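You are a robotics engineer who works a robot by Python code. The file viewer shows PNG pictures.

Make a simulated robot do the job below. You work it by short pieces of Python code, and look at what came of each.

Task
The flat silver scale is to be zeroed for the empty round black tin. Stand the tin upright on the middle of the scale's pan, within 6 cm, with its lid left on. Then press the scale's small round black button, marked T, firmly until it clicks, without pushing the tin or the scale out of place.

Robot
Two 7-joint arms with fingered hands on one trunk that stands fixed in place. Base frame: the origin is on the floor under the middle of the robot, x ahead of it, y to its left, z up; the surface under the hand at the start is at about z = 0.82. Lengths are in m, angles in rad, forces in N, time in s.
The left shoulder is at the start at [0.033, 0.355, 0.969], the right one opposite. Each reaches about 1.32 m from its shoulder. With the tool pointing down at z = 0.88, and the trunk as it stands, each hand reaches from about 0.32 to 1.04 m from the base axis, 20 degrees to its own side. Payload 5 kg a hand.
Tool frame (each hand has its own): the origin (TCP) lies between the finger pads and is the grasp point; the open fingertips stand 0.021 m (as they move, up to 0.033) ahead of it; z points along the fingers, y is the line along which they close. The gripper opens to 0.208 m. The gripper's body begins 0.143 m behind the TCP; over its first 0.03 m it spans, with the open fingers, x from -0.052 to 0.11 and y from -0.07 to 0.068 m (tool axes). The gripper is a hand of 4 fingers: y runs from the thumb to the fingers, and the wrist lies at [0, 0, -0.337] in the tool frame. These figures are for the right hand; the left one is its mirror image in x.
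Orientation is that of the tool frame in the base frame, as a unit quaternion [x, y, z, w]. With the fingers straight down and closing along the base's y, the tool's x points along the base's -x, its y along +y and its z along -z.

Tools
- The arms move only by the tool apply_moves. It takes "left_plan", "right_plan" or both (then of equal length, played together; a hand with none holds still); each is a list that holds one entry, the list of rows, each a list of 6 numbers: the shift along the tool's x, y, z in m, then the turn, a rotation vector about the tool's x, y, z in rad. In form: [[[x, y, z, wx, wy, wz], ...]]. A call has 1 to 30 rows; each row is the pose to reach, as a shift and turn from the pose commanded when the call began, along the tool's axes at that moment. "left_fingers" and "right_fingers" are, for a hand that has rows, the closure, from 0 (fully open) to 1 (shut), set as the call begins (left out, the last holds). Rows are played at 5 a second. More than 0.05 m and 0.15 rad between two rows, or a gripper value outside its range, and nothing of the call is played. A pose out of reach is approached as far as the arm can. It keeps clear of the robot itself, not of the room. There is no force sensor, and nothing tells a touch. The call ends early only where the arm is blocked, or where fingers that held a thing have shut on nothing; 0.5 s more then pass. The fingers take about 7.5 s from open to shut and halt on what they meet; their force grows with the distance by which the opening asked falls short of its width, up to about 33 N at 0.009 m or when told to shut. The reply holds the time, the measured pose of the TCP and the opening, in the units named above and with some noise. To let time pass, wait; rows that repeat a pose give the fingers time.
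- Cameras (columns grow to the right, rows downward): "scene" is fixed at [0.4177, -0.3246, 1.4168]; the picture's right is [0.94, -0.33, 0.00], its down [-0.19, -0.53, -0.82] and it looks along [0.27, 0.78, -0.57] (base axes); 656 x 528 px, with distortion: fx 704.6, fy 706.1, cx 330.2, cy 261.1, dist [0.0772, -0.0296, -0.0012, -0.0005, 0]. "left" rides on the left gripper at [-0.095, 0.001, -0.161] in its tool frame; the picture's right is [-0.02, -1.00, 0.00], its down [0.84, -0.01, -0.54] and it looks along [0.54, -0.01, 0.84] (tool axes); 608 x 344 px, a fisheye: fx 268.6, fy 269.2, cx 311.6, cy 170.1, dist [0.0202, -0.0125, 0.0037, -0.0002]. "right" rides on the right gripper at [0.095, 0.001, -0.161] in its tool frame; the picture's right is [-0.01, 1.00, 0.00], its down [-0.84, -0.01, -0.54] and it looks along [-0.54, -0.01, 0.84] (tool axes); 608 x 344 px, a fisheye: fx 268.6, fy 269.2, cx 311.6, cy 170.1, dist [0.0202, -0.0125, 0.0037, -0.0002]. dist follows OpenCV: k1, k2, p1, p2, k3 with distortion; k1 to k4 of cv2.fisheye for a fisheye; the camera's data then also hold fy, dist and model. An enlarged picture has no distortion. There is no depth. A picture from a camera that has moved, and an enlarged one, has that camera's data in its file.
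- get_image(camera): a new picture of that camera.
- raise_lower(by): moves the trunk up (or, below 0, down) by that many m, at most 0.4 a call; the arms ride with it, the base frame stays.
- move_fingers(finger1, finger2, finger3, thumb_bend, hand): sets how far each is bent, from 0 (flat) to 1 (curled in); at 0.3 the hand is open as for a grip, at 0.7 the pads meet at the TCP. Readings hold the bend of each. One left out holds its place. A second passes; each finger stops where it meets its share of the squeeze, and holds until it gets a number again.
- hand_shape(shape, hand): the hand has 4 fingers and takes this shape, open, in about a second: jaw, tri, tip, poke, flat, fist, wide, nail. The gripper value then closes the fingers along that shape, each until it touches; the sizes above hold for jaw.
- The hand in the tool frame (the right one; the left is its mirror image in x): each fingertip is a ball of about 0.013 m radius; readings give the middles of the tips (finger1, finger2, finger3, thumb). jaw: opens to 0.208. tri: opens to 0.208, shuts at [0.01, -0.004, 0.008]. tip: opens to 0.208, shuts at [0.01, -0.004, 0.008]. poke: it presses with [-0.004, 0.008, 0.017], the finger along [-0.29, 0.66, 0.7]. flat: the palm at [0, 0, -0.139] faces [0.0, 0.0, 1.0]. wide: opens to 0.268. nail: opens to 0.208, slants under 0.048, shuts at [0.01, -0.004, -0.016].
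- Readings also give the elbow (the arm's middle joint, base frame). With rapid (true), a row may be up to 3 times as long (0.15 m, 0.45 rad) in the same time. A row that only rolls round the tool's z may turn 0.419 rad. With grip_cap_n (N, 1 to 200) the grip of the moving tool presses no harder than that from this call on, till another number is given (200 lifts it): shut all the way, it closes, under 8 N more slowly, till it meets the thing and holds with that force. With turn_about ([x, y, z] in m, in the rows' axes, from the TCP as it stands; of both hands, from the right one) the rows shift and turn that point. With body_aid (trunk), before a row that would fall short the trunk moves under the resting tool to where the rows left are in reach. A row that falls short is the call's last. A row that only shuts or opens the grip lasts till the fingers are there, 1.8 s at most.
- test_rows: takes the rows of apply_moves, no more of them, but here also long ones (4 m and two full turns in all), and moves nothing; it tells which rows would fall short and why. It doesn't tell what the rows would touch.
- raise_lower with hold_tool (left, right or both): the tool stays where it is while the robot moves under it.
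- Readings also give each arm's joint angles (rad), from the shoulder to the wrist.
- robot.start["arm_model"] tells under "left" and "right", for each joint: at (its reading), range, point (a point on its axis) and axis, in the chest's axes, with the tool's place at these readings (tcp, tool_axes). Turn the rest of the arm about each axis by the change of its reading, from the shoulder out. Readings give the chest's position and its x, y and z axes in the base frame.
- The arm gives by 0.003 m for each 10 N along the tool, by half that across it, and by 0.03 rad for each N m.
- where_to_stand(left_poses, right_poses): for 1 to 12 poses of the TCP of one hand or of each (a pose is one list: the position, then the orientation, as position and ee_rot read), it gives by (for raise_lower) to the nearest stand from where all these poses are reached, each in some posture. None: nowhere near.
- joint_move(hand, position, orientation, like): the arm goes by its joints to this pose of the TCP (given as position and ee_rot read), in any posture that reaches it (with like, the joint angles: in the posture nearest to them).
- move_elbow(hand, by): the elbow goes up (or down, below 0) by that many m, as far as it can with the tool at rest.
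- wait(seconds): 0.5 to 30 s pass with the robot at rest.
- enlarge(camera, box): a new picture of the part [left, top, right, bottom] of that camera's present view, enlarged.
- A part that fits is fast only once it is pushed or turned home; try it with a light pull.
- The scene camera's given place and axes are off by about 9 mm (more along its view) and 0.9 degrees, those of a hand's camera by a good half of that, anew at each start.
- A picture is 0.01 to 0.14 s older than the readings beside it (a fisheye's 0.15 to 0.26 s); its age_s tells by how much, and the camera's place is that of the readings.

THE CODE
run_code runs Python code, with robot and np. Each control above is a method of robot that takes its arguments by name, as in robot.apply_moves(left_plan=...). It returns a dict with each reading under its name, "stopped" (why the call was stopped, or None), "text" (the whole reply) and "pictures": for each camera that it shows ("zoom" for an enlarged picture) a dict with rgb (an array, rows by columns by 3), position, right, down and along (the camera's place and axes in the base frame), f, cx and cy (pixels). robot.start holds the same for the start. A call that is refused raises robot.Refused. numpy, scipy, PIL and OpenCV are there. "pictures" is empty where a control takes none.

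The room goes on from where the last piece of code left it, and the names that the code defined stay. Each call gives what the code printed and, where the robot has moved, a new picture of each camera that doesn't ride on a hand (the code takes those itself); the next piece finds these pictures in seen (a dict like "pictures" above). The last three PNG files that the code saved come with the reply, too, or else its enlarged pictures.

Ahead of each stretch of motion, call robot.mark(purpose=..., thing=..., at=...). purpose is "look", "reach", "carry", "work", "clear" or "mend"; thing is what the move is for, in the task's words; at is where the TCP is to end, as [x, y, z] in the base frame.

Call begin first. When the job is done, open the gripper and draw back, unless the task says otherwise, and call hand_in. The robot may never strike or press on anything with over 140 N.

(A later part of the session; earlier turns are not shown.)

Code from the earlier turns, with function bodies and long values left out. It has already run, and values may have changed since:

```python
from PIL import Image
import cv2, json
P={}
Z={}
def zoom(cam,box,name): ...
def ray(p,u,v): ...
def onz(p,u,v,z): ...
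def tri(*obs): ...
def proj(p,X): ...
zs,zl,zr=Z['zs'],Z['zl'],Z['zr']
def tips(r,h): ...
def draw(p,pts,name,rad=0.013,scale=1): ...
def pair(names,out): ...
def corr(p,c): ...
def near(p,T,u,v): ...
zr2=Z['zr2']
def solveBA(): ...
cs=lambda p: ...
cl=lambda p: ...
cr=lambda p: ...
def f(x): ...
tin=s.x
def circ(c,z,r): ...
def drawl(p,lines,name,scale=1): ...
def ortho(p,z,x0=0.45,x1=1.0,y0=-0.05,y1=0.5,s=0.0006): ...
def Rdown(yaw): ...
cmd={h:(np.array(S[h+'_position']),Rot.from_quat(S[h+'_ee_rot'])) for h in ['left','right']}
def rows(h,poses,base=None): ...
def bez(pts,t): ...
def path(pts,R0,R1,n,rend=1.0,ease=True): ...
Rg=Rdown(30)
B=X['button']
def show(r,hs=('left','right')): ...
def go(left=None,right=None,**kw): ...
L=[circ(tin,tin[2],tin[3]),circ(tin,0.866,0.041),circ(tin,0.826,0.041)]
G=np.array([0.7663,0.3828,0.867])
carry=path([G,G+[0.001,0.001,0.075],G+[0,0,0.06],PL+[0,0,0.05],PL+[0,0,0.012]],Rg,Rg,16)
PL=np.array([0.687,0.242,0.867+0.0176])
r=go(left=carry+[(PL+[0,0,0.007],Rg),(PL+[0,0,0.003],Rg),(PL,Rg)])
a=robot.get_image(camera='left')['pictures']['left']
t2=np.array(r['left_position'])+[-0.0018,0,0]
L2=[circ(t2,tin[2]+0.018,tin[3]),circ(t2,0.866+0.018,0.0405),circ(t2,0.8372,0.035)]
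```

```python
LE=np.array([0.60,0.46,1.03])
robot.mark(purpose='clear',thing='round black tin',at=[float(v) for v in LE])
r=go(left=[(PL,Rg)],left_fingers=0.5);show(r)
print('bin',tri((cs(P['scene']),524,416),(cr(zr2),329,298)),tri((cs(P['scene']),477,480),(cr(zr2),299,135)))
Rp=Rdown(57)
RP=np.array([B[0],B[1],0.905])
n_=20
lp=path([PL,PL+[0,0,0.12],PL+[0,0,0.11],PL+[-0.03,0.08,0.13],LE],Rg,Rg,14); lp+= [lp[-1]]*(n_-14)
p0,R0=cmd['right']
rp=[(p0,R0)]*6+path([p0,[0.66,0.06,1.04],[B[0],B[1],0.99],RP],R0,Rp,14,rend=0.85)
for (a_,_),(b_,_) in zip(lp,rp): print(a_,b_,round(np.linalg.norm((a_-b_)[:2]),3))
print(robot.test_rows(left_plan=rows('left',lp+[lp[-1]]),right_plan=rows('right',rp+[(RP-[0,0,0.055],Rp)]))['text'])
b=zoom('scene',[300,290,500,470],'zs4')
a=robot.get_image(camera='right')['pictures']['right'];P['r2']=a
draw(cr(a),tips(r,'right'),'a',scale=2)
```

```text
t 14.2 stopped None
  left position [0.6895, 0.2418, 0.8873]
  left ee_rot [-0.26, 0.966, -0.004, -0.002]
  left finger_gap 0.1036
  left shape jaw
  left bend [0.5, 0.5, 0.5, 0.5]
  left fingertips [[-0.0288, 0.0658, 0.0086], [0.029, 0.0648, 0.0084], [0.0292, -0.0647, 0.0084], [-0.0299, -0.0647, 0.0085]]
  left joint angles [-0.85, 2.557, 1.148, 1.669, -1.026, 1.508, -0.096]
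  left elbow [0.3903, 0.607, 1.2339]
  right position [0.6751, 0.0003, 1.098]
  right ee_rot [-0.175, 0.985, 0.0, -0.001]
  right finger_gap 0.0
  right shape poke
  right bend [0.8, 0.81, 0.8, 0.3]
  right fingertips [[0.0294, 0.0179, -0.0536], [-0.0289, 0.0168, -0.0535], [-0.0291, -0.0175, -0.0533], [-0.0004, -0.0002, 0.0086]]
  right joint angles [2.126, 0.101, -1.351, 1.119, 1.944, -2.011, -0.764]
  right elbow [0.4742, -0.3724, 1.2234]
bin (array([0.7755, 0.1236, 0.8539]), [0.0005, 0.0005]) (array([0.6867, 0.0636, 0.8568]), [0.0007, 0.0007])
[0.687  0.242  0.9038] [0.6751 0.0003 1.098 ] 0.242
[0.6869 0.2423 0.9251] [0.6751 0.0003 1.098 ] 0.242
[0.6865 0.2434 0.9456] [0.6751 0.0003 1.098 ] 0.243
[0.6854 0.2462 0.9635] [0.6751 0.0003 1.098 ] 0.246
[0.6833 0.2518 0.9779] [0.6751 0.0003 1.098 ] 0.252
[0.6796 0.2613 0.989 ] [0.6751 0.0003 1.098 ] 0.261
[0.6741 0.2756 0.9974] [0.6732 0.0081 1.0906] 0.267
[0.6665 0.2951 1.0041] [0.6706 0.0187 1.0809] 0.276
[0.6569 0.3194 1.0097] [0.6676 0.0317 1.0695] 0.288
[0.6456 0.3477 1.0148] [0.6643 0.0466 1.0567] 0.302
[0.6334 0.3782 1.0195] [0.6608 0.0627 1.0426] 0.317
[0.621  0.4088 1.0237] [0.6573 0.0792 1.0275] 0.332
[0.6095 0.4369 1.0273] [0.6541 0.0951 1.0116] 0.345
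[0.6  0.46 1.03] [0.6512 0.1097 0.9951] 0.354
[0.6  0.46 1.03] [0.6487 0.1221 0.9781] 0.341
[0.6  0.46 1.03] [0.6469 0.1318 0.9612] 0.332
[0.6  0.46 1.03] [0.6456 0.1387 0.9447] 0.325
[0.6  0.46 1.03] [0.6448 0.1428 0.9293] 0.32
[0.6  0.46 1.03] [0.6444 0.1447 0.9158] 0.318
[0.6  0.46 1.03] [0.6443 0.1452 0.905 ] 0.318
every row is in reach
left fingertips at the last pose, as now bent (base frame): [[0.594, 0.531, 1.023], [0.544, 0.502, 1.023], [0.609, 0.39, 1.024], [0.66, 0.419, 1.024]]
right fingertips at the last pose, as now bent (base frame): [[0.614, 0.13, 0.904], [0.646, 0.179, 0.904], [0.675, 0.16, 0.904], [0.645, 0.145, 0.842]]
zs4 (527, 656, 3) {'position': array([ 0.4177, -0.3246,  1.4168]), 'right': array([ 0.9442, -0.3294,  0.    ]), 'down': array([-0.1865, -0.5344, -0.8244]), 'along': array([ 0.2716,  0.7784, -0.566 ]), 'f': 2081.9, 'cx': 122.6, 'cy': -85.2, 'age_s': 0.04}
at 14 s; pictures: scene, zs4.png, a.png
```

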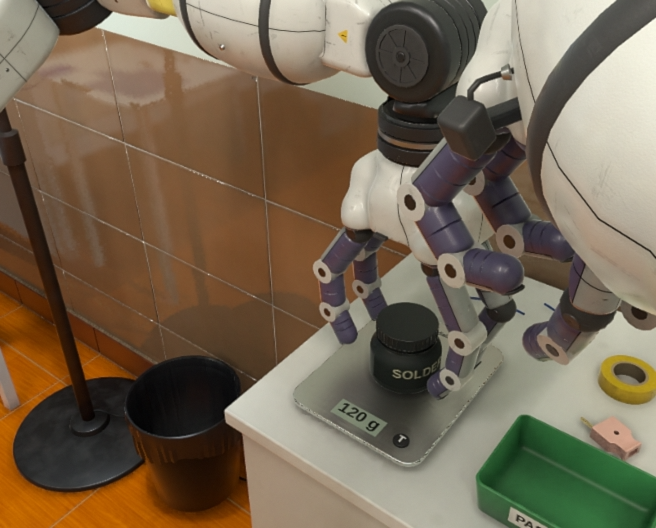

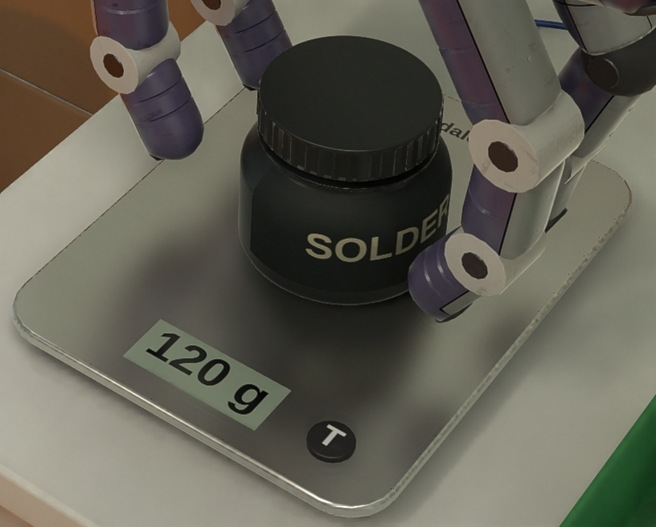

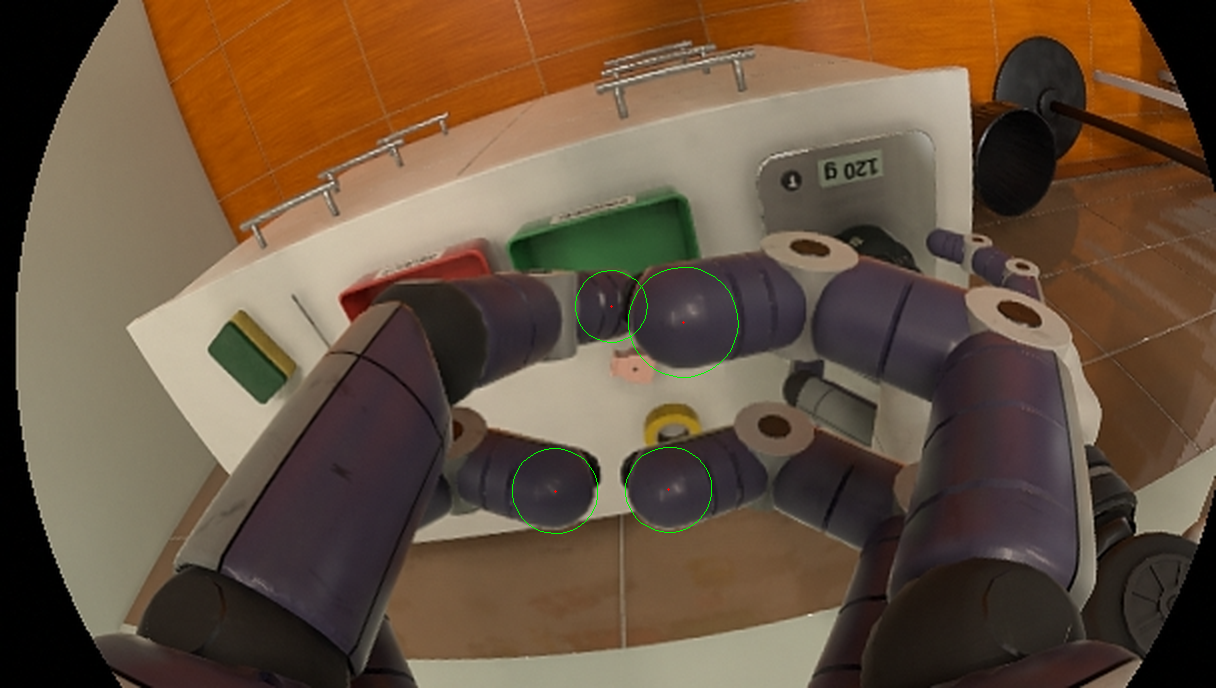

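```python
r=go(left=lp[:14]);show(r,['left'])
if r['stopped'] is None:
    RP=np.array([B[0],B[1],0.885])
    rp=path([p0,[0.66,0.06,1.04],[B[0],B[1],0.98],RP],R0,Rp,14,rend=0.8)
    robot.mark(purpose='reach',thing='T button',at=[float(v) for v in RP])
    r=go(right=rp);show(r,['right'])
b=zoom('scene',[330,350,490,480],'zs5')
draw(cs(b),[tips(r,'right')[3]],'zs5',scale=2)
a=zoom('right',[250,80,370,200],'zr5')
drawl(cr(a),[circ(B,B[2],0.0095)],'zr5',2)
c=robot.get_image(camera='left')['pictures']['left'];P['l4']=c
drawl(cl(c),[circ(B,B[2],0.0095)],'a',2)
```

```text
t 17.4 stopped None
  left position [0.6013, 0.4609, 1.0309]
  left ee_rot [-0.26, 0.966, -0.007, 0.0]
  left finger_gap 0.1036
  left shape jaw
  left bend [0.5, 0.5, 0.5, 0.5]
  left fingertips [[-0.0288, 0.0658, 0.0086], [0.029, 0.0648, 0.0084], [0.0292, -0.0647, 0.0084], [-0.0299, -0.0647, 0.0085]]
  left joint angles [-0.583, 2.217, 1.119, 1.705, -0.99, 1.815, -0.316]
  left elbow [0.242, 0.7425, 1.2287]
t 20.6 stopped None
  right position [0.644, 0.1453, 0.8848]
  right ee_rot [-0.478, 0.879, 0.0, 0.001]
  right finger_gap 0.0
  right shape poke
  right bend [0.8, 0.81, 0.8, 0.3]
  right fingertips [[0.0294, 0.0179, -0.0536], [-0.0289, 0.0168, -0.0535], [-0.0291, -0.0175, -0.0533], [-0.0004, -0.0002, 0.0086]]
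  right joint angles [2.009, -0.033, -1.564, 1.286, 1.944, -1.672, -1.229]
  right elbow [0.5019, -0.2995, 1.1617]
zs5 (527, 656, 3) {'position': array([ 0.4177, -0.3246,  1.4168]), 'right': array([ 0.9442, -0.3294,  0.    ]), 'down': array([-0.1865, -0.5344, -0.8244]), 'along': array([ 0.2716,  0.7784, -0.566 ]), 'f': 2886.8, 'cx': 2.2, 'cy': -362.3, 'age_s': 0.033}
zr5 (608, 608, 3) {'position': array([0.5907, 0.0648, 1.0448]), 'right': array([-0.8324,  0.5543, -0.0017]), 'down': array([0.4661, 0.7017, 0.5389]), 'along': array([ 0.2999,  0.4477, -0.8424]), 'f': 1290.8, 'cx': 312.5, 'cy': 458.6, 'age_s': 0.245}
at 21 s; pictures: scene, zs5.png, zr5.png, a.png
```

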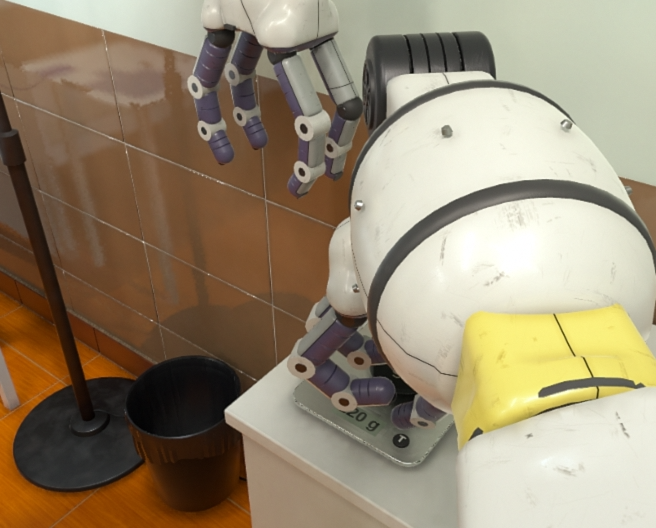

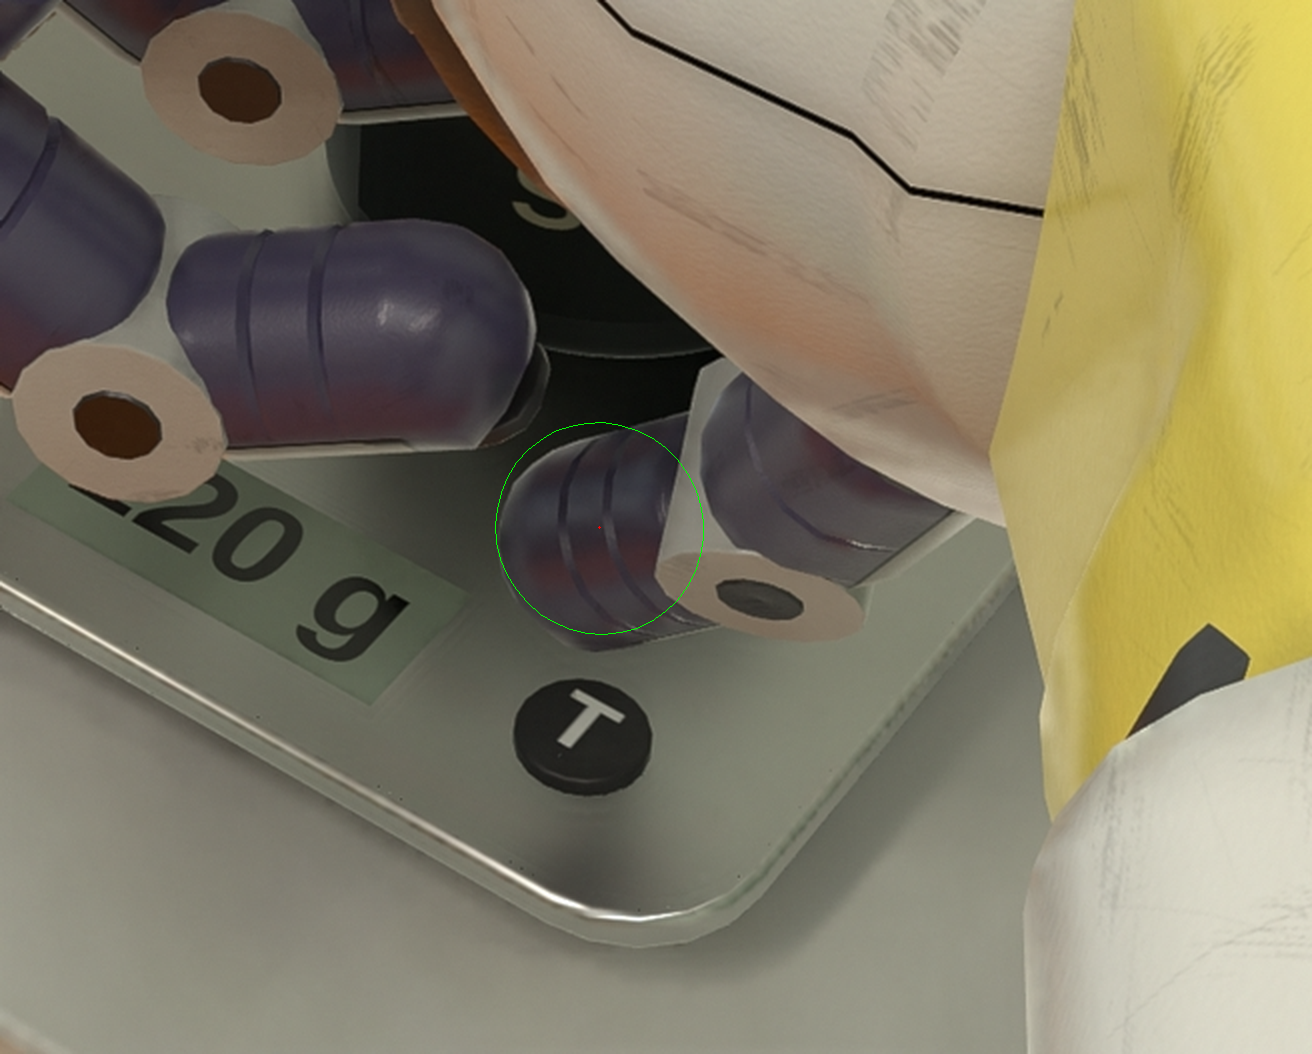

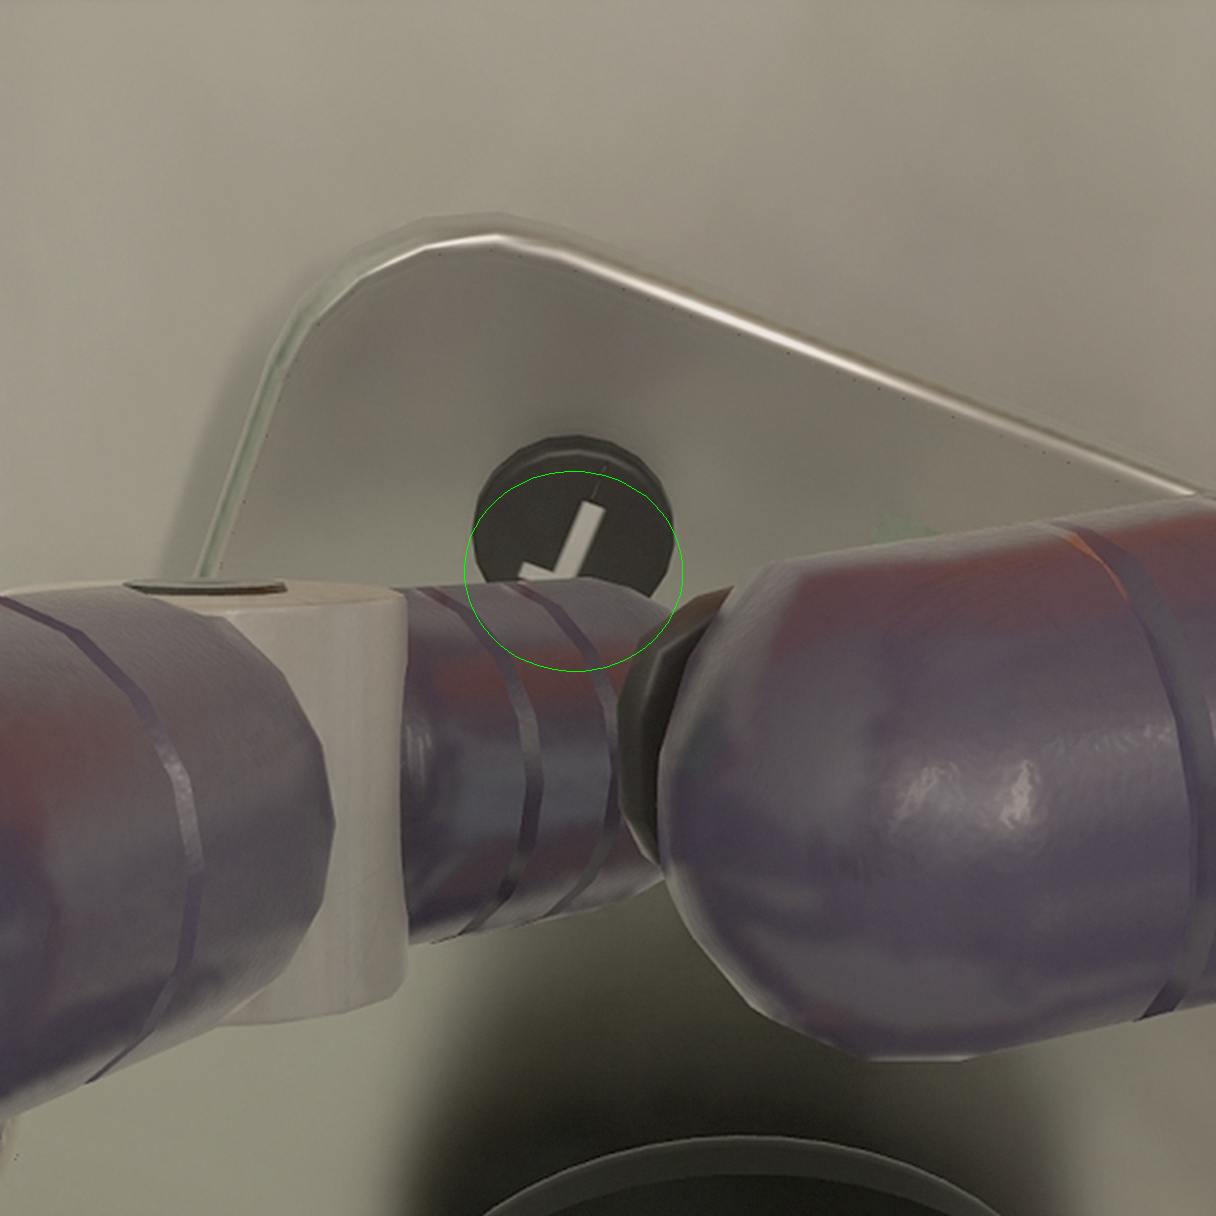

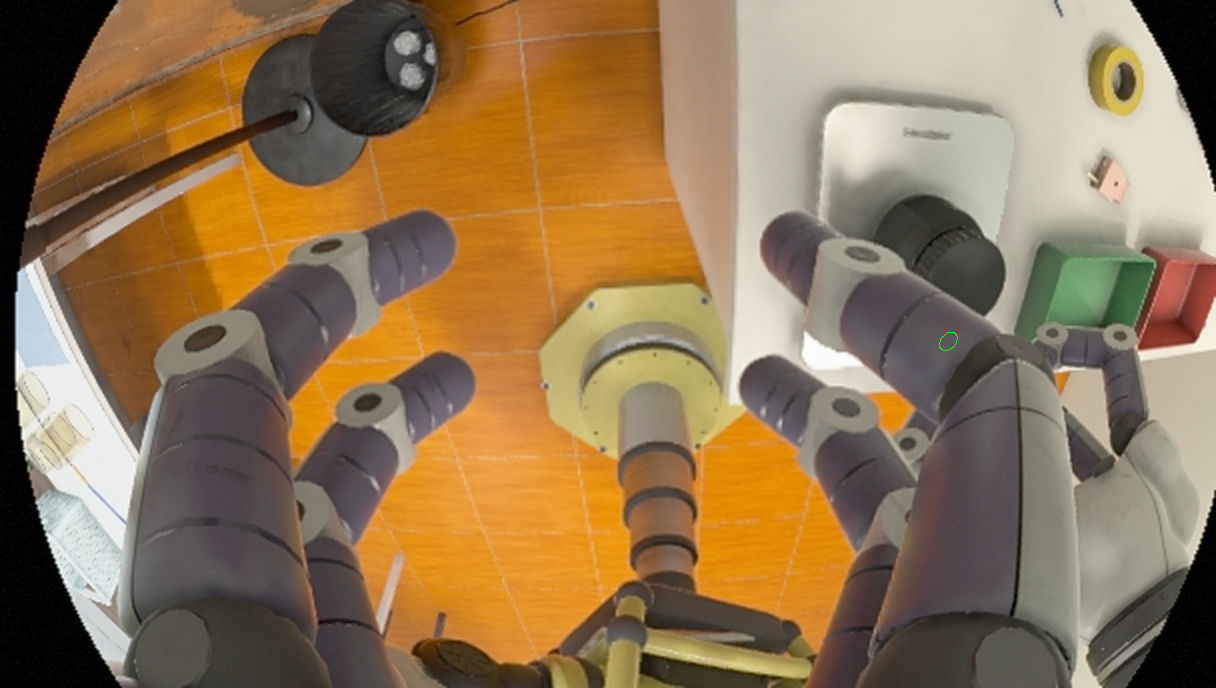

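```python
bx=np.array([B[0],B[1]])+0.0015*np.array([-0.545,-0.839])
robot.mark(purpose='work',thing='T button',at=[float(bx[0]),float(bx[1]),0.855])
r=go(right=[(np.r_[bx,z],Rp) for z in [0.878,0.871,0.866,0.862,0.859,0.857,0.855]]);show(r,['right'])
b=zoom('scene',[330,380,460,480],'zs5')
a=zoom('right',[200,70,420,290],'zr5')
```

```text
t 22.3 stopped None
  right position [0.6441, 0.143, 0.8623]
  right ee_rot [-0.478, 0.879, -0.001, 0.002]
  right finger_gap 0.0
  right shape poke
  right bend [0.8, 0.81, 0.8, 0.31]
  right fingertips [[0.0294, 0.0179, -0.0536], [-0.0289, 0.0168, -0.0535], [-0.0291, -0.0175, -0.0533], [0.0, 0.0015, 0.0071]]
  right joint angles [1.981, -0.023, -1.569, 1.316, 1.916, -1.651, -1.215]
  right elbow [0.5093, -0.3089, 1.1485]
zs5 (527, 656, 3) {'position': array([ 0.4177, -0.3246,  1.4168]), 'right': array([ 0.9442, -0.3294,  0.    ]), 'down': array([-0.1865, -0.5344, -0.8244]), 'along': array([ 0.2716,  0.7784, -0.566 ]), 'f': 3570.5, 'cx': 0.7, 'cy': -586.1, 'age_s': 0.053}
zr5 (608, 608, 3) {'position': array([0.5914, 0.0642, 1.0218]), 'right': array([-0.8306,  0.5567, -0.0045]), 'down': array([0.466 , 0.6997, 0.5415]), 'along': array([ 0.3047,  0.4478, -0.8406]), 'f': 654.3, 'cx': 308.7, 'cy': 273.4, 'age_s': 0.232}
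at 22 s; pictures: scene, zs5.png, zr5.png
```

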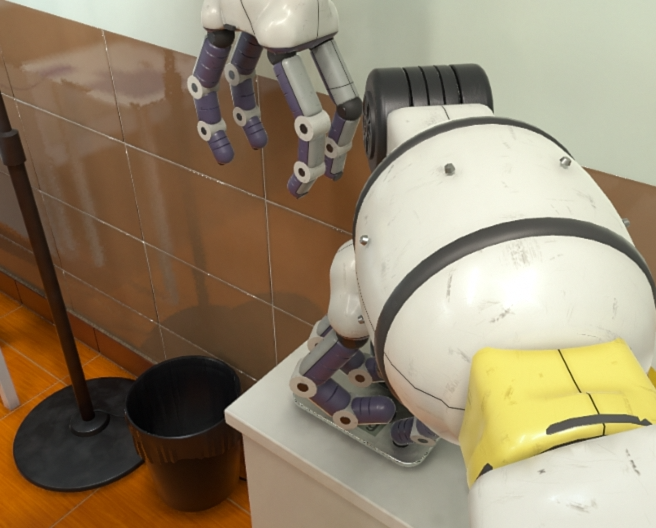

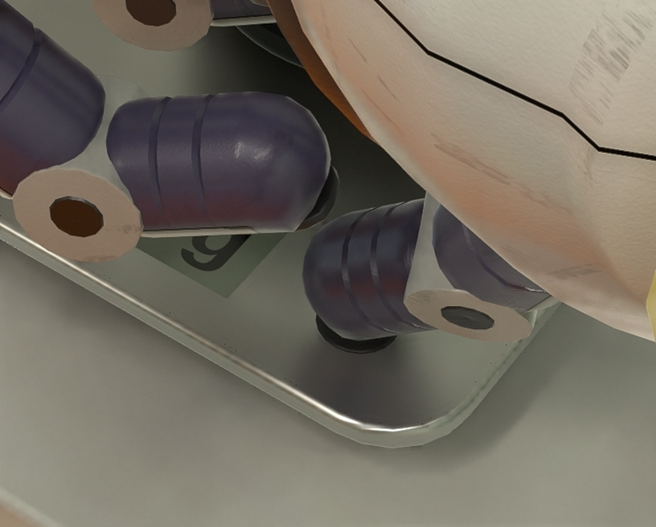

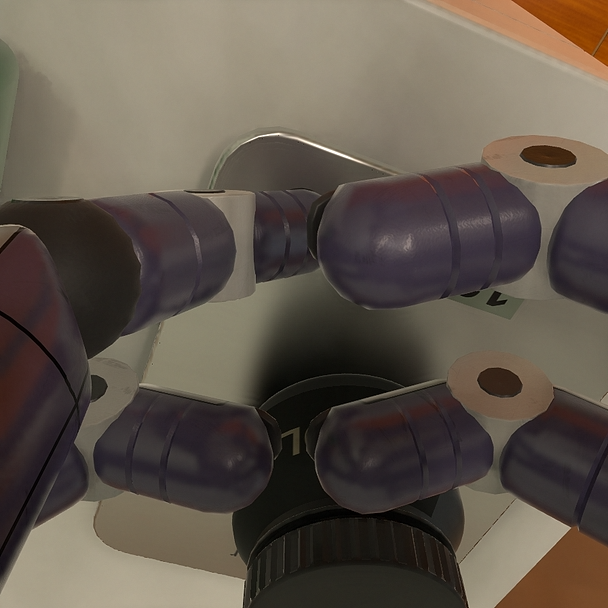

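```python
b=zoom('scene',[370,410,440,480],'zs6')
def crop(p,box,s=4):
    im=Image.fromarray(p['rgb']).crop(box); return im.resize((im.width*s,im.height*s),Image.BICUBIC).point(lambda v:255*(v/255)**0.55)
crop(Z['zs3'],(220,170,380,310)).save('c1.png');crop(b,(220,170,380,310)).save('c2.png')
a=zoom('right',[335,150,405,200],'zr6')
pair(['c1','c2'],'cc')
```

```text
zs6 (527, 656, 3) {'position': array([ 0.4177, -0.3246,  1.4168]), 'right': array([ 0.9442, -0.3294,  0.    ]), 'down': array([-0.1865, -0.5344, -0.8244]), 'along': array([ 0.2716,  0.7784, -0.566 ]), 'f': 5376.1, 'cx': -240.4, 'cy': -1129.3, 'age_s': 0.053}
zr6 (608, 608, 3) {'position': array([0.5914, 0.0642, 1.0218]), 'right': array([-0.8306,  0.5567, -0.0045]), 'down': array([0.466 , 0.6997, 0.5415]), 'along': array([ 0.3047,  0.4478, -0.8406]), 'f': 2205.1, 'cx': -192.3, 'cy': 261.6, 'age_s': 0.232}
at 22 s; pictures: c2.png, zr6.png, cc.png
```

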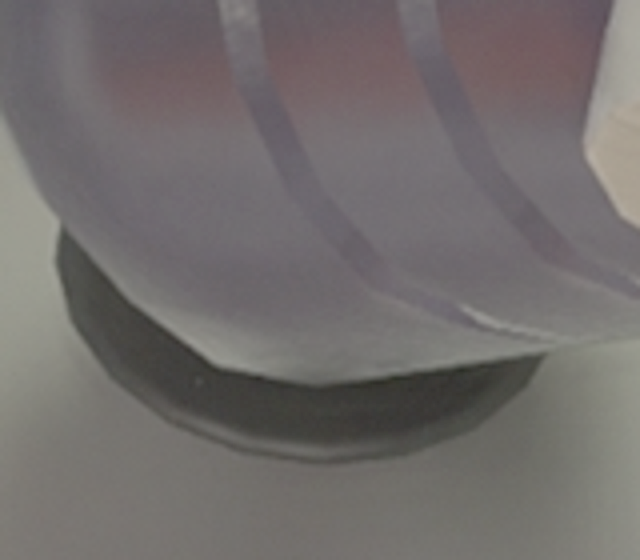

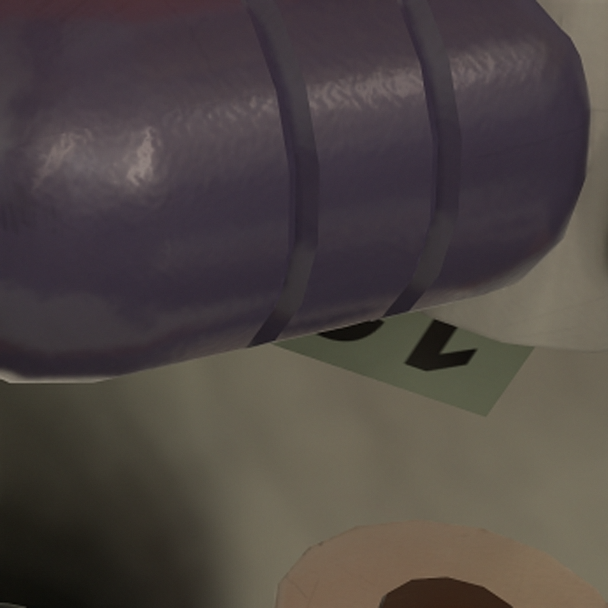

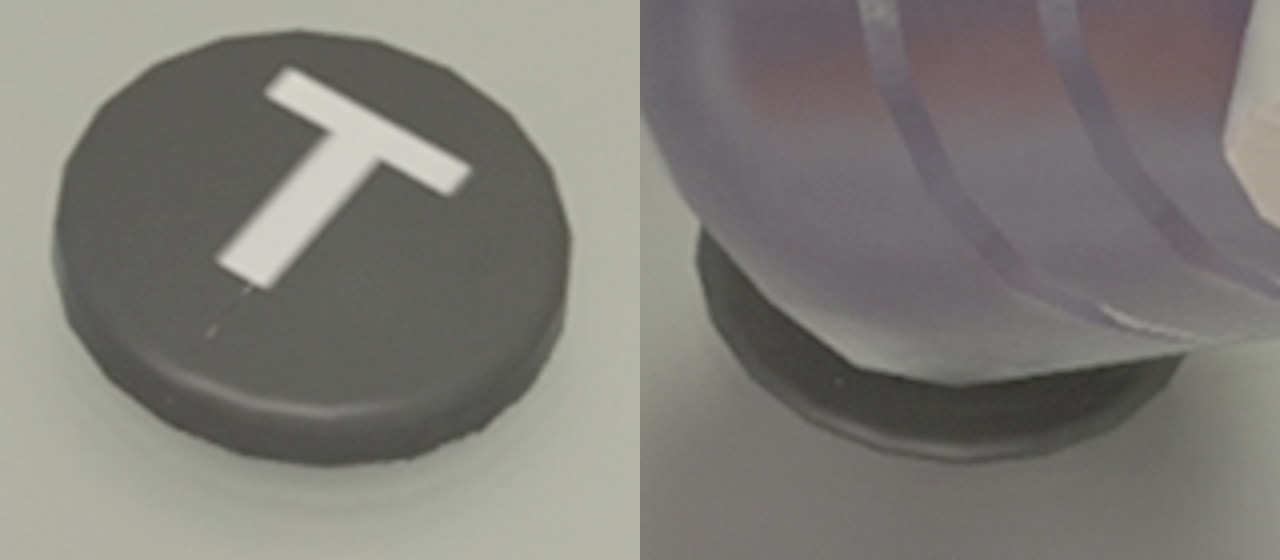

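```python
robot.mark(purpose='clear',thing='T button',at=[float(bx[0]),float(bx[1]),0.915])
r=go(right=[(np.r_[bx,z],Rp) for z in [0.862,0.872,0.886,0.901,0.915]]);show(r,['right'])
b=zoom('scene',[310,370,460,480],'zs5')
a=robot.get_image(camera='right')['pictures']['right'];drawl(a,[],'a',2)
```

```text
t 23.8 stopped None
  right position [0.6439, 0.1441, 0.9146]
  right ee_rot [-0.479, 0.878, 0.0, 0.002]
  right finger_gap 0.0
  right shape poke
  right bend [0.8, 0.81, 0.8, 0.31]
  right fingertips [[0.0294, 0.0179, -0.0536], [-0.0289, 0.0168, -0.0535], [-0.0291, -0.0175, -0.0533], [0.0002, -0.0002, 0.0081]]
  right joint angles [2.037, -0.04, -1.545, 1.253, 1.965, -1.703, -1.244]
  right elbow [0.4949, -0.3006, 1.1753]
zs5 (527, 656, 3) {'position': array([ 0.4177, -0.3246,  1.4168]), 'right': array([ 0.9442, -0.3294,  0.    ]), 'down': array([-0.1865, -0.5344, -0.8244]), 'along': array([ 0.2716,  0.7784, -0.566 ]), 'f': 3092.7, 'cx': 88.4, 'cy': -450.6, 'age_s': 0.04}
at 24 s; pictures: scene, zs5.png, a.png
```

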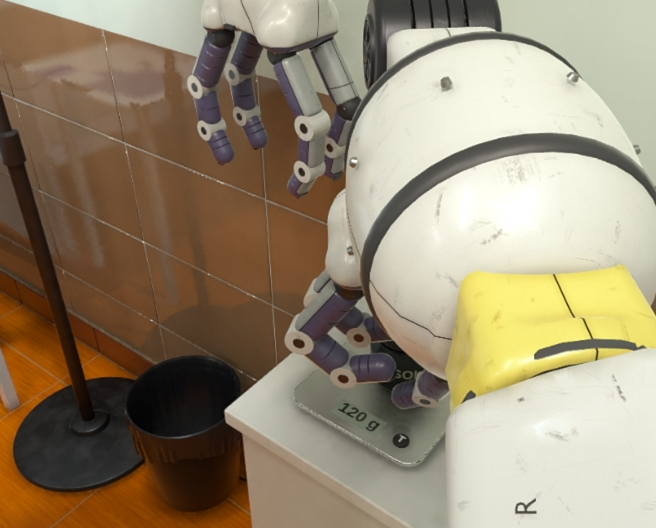

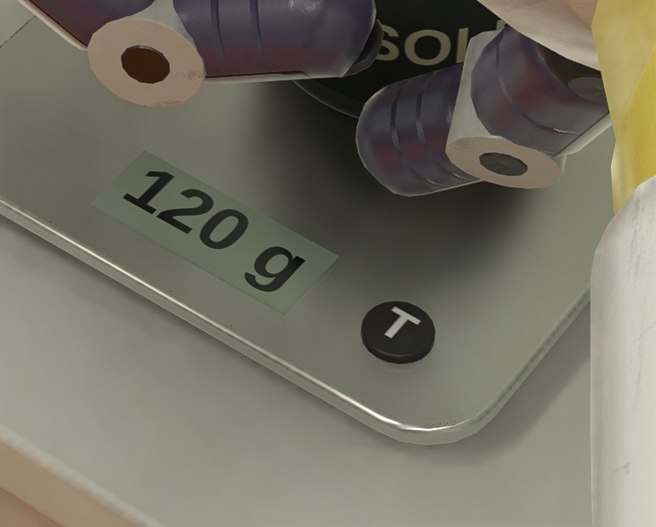

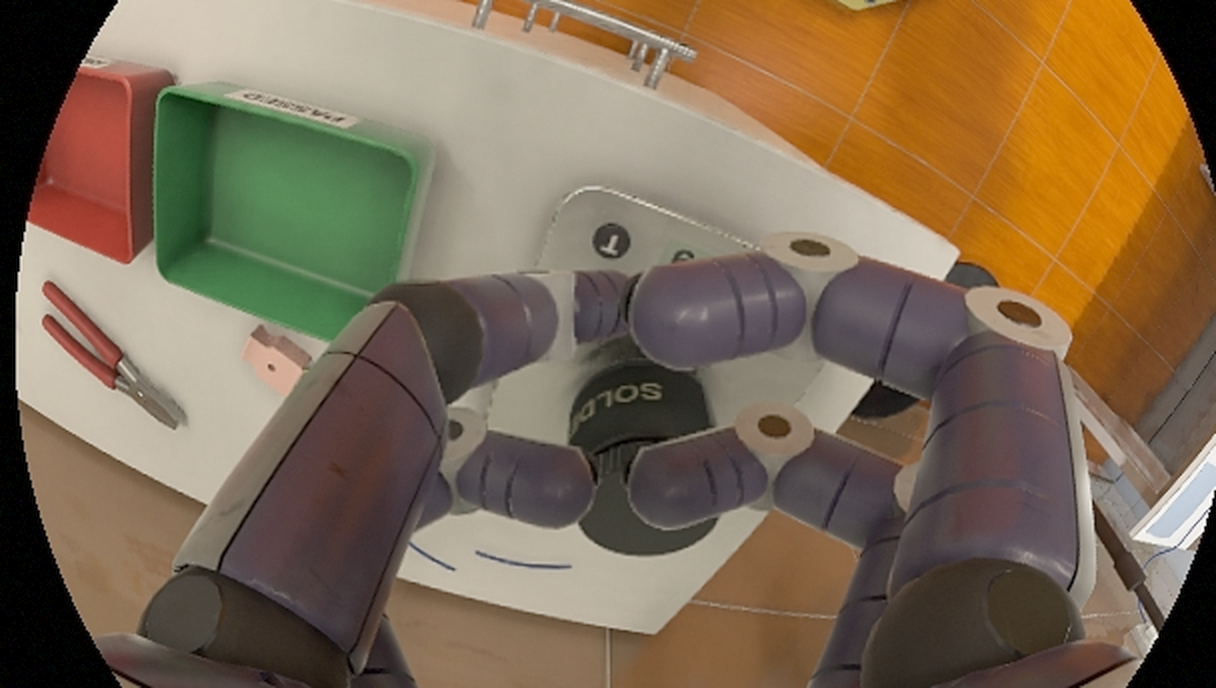

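```python
r=robot.wait(seconds=1.5)
b=zoom('scene',[310,370,460,480],'zs5')
a=zoom('right',[265,85,365,185],'zr7')
```

```text
zs5 (527, 656, 3) {'position': array([ 0.4177, -0.3246,  1.4168]), 'right': array([ 0.9442, -0.3294,  0.    ]), 'down': array([-0.1865, -0.5344, -0.8244]), 'along': array([ 0.2716,  0.7784, -0.566 ]), 'f': 3092.7, 'cx': 88.4, 'cy': -450.6, 'age_s': 0.044}
zr7 (608, 608, 3) {'position': array([0.5911, 0.0656, 1.0779]), 'right': array([-0.832 ,  0.5548, -0.0002]), 'down': array([0.4667, 0.7   , 0.5406]), 'along': array([ 0.3   ,  0.4497, -0.8413]), 'f': 1562.3, 'cx': 282.5, 'cy': 518.5, 'age_s': 0.223}
at 25 s; pictures: scene, zs5.png, zr7.png
```

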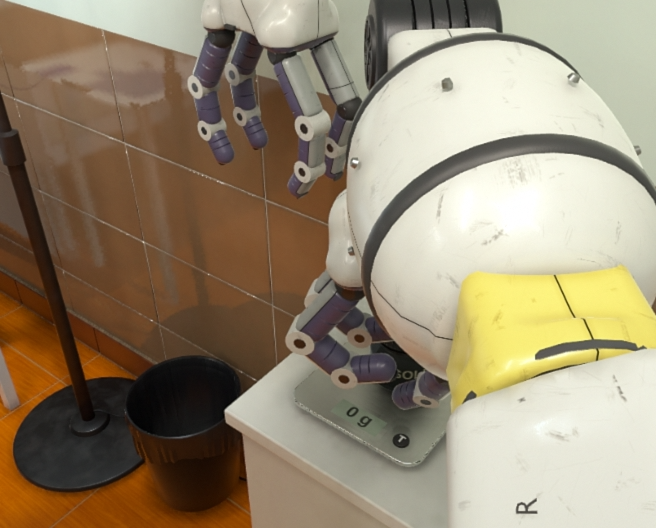

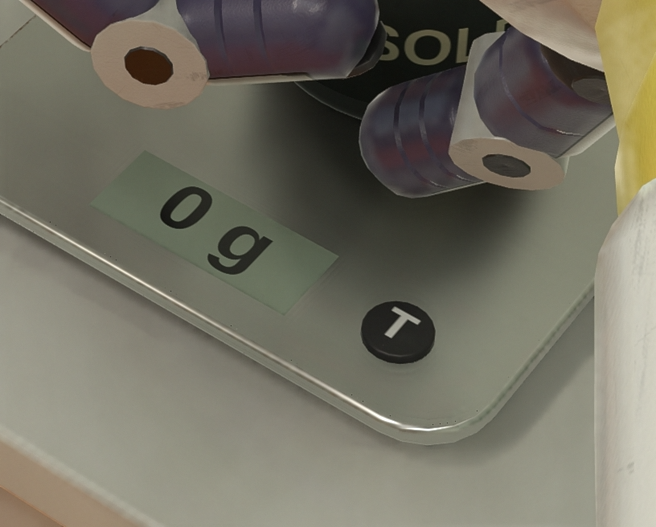

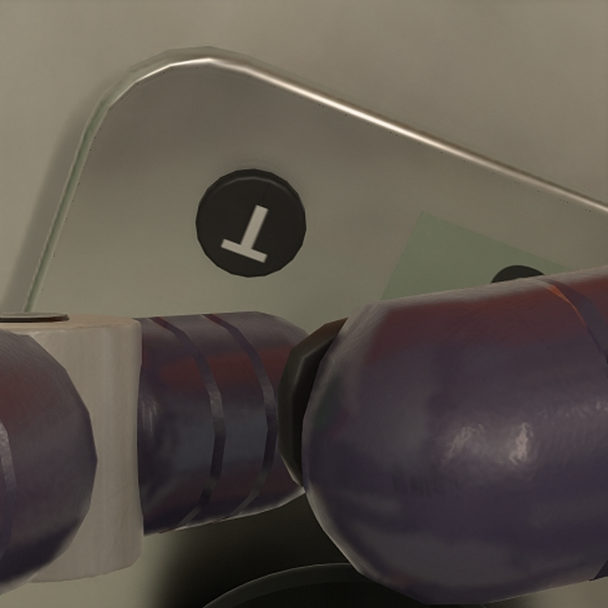

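```python
RE=np.array([0.675,0.0,1.06]);p0=cmd['right'][0]
rp=path([p0,p0+[0,-0.01,0.09],RE],Rp,Rp,10)
t=robot.test_rows(right_plan=rows('right',rp))['text'];print(t)
if t.startswith('every row'):
    robot.mark(purpose='clear',thing='T button',at=[float(v) for v in RE])
    r=go(right=rp);show(r)
e=zoom('scene',[280,220,530,480],'ze')
tc=np.array([0.688,0.2422])
drawl(cs(e),[circ(tc,tin[2]+0.018,tin[3]),circ([0.683,0.2384],0.8372,0.06),circ(B,B[2],0.0095)],'ze',2)
print('scale shift px',cv2.phaseCorrelate(cv2.cvtColor(zs['rgb'][340:520,90:400],cv2.COLOR_RGB2GRAY).astype(float),cv2.cvtColor(e['rgb'][340:520,90:400],cv2.COLOR_RGB2GRAY).astype(float)))
```

```text
every row is in reach
right fingertips at the last pose, as now bent (base frame): [[0.644, -0.015, 1.114], [0.677, 0.033, 1.114], [0.706, 0.014, 1.114], [0.675, 0.0, 1.053]]
t 27.7 stopped None
  left position [0.602, 0.4613, 1.0306]
  left ee_rot [-0.26, 0.966, -0.004, -0.001]
  left finger_gap 0.1036
  left shape jaw
  left bend [0.5, 0.5, 0.5, 0.5]
  left fingertips [[-0.0288, 0.0658, 0.0086], [0.029, 0.0648, 0.0084], [0.0292, -0.0647, 0.0084], [-0.0299, -0.0647, 0.0085]]
  left joint angles [-0.581, 2.224, 1.117, 1.702, -0.99, 1.822, -0.314]
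  left elbow [0.2425, 0.7383, 1.23]
  right position [0.6756, -0.0005, 1.0628]
  right ee_rot [-0.479, 0.878, 0.002, 0.002]
  right finger_gap 0.0
  right shape poke
  right bend [0.8, 0.81, 0.8, 0.31]
  right fingertips [[0.0294, 0.0179, -0.0536], [-0.0289, 0.0168, -0.0535], [-0.0291, -0.0175, -0.0533], [0.0002, -0.0002, 0.0081]]
  right joint angles [2.19, 0.15, -1.538, 1.206, 2.073, -1.861, -1.426]
  right elbow [0.4639, -0.3927, 1.2433]
ze (527, 656, 3) {'position': array([ 0.4177, -0.3246,  1.4168]), 'right': array([ 0.9442, -0.3294,  0.    ]), 'down': array([-0.1865, -0.5344, -0.8244]), 'along': array([ 0.2716,  0.7784, -0.566 ]), 'f': 1440.2, 'cx': 176.1, 'cy': 83.7, 'age_s': 0.05}
scale shift px ((-0.05305526790274939, 0.01437337985642273), 0.8918498371084491)
at 28 s; pictures: scene, ze.png
```

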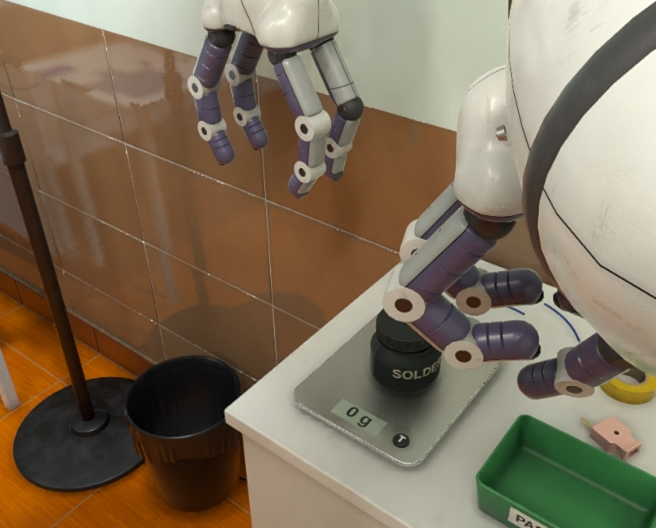

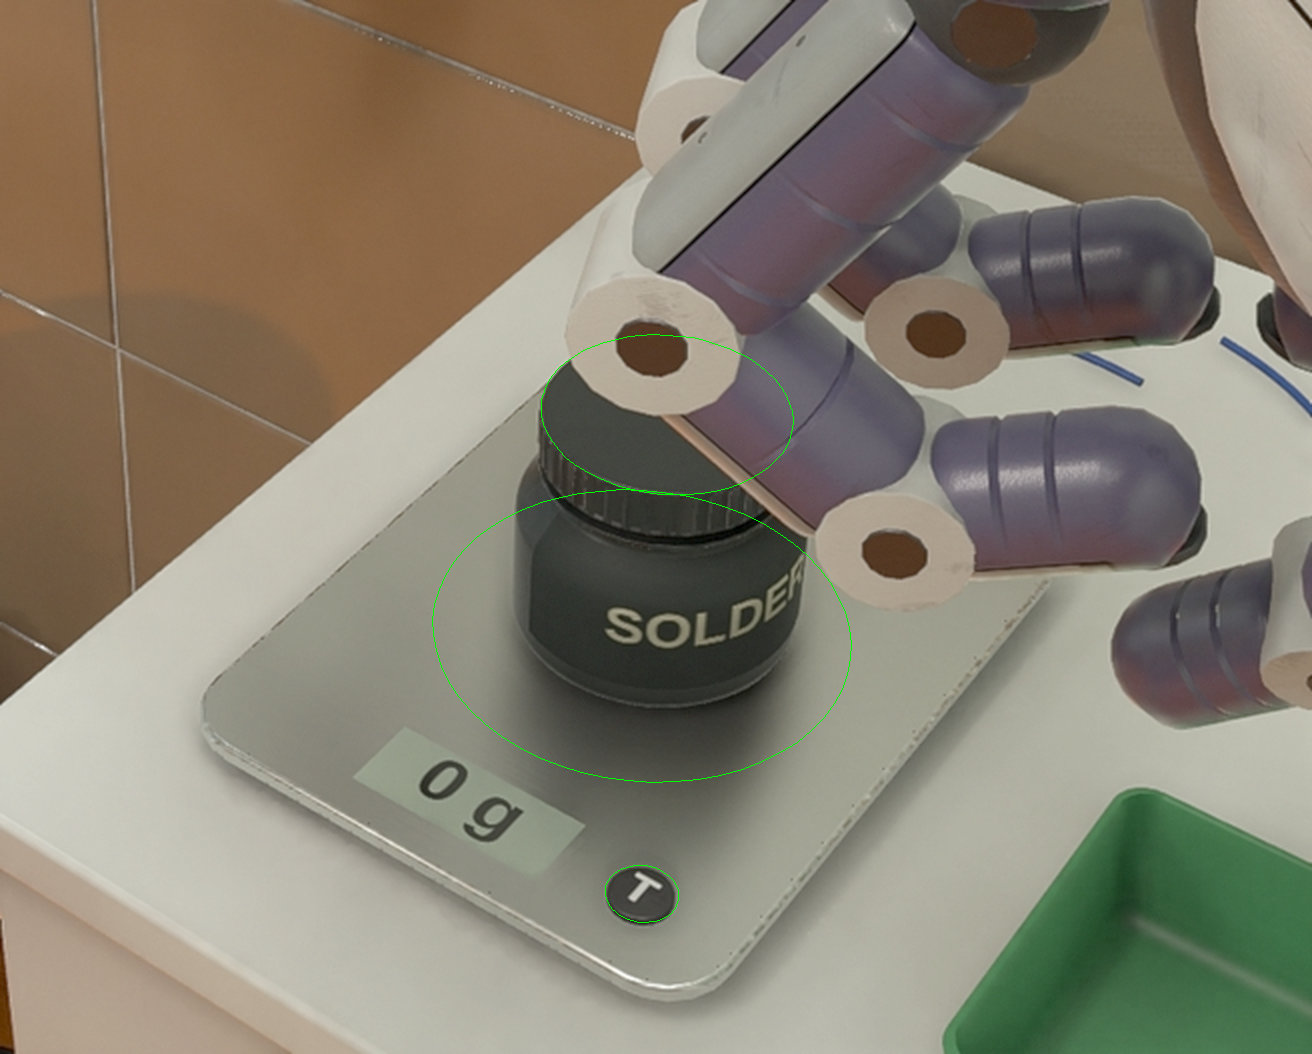

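```python
r=robot.hand_shape(shape='jaw',hand='right');show(r,['right'])
e=zoom('scene',[280,220,530,480],'ze')
```

```text
t 28.6 stopped None
  right position [0.6753, -0.0001, 1.0628]
  right ee_rot [-0.478, 0.878, -0.001, 0.001]
  right finger_gap 0.2037
  right shape jaw
  right bend [0.31, 0.3, 0.31, 0.31]
  right fingertips [[0.0293, 0.1151, 0.0075], [-0.0289, 0.1161, 0.0085], [-0.0284, -0.1148, 0.0089], [0.0281, -0.1132, 0.0113]]
  right joint angles [2.192, 0.145, -1.541, 1.203, 2.072, -1.864, -1.426]
  right elbow [0.4588, -0.3937, 1.2457]
ze (527, 656, 3) {'position': array([ 0.4177, -0.3246,  1.4168]), 'right': array([ 0.9442, -0.3294,  0.    ]), 'down': array([-0.1865, -0.5344, -0.8244]), 'along': array([ 0.2716,  0.7784, -0.566 ]), 'f': 1440.2, 'cx': 176.1, 'cy': 83.7, 'age_s': 0.052}
at 29 s; pictures: scene, ze.png
```

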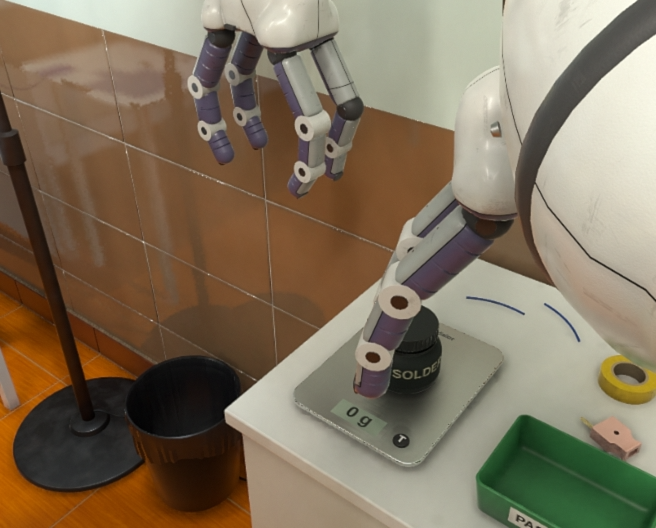

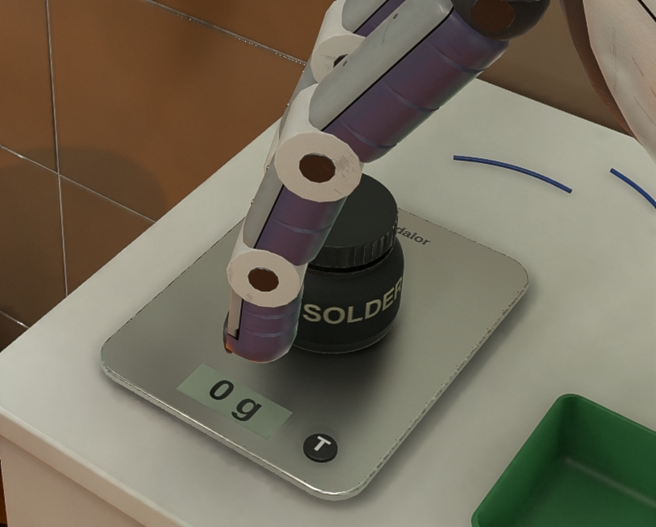

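Request:
hand_in()

```text
Handed in.
```

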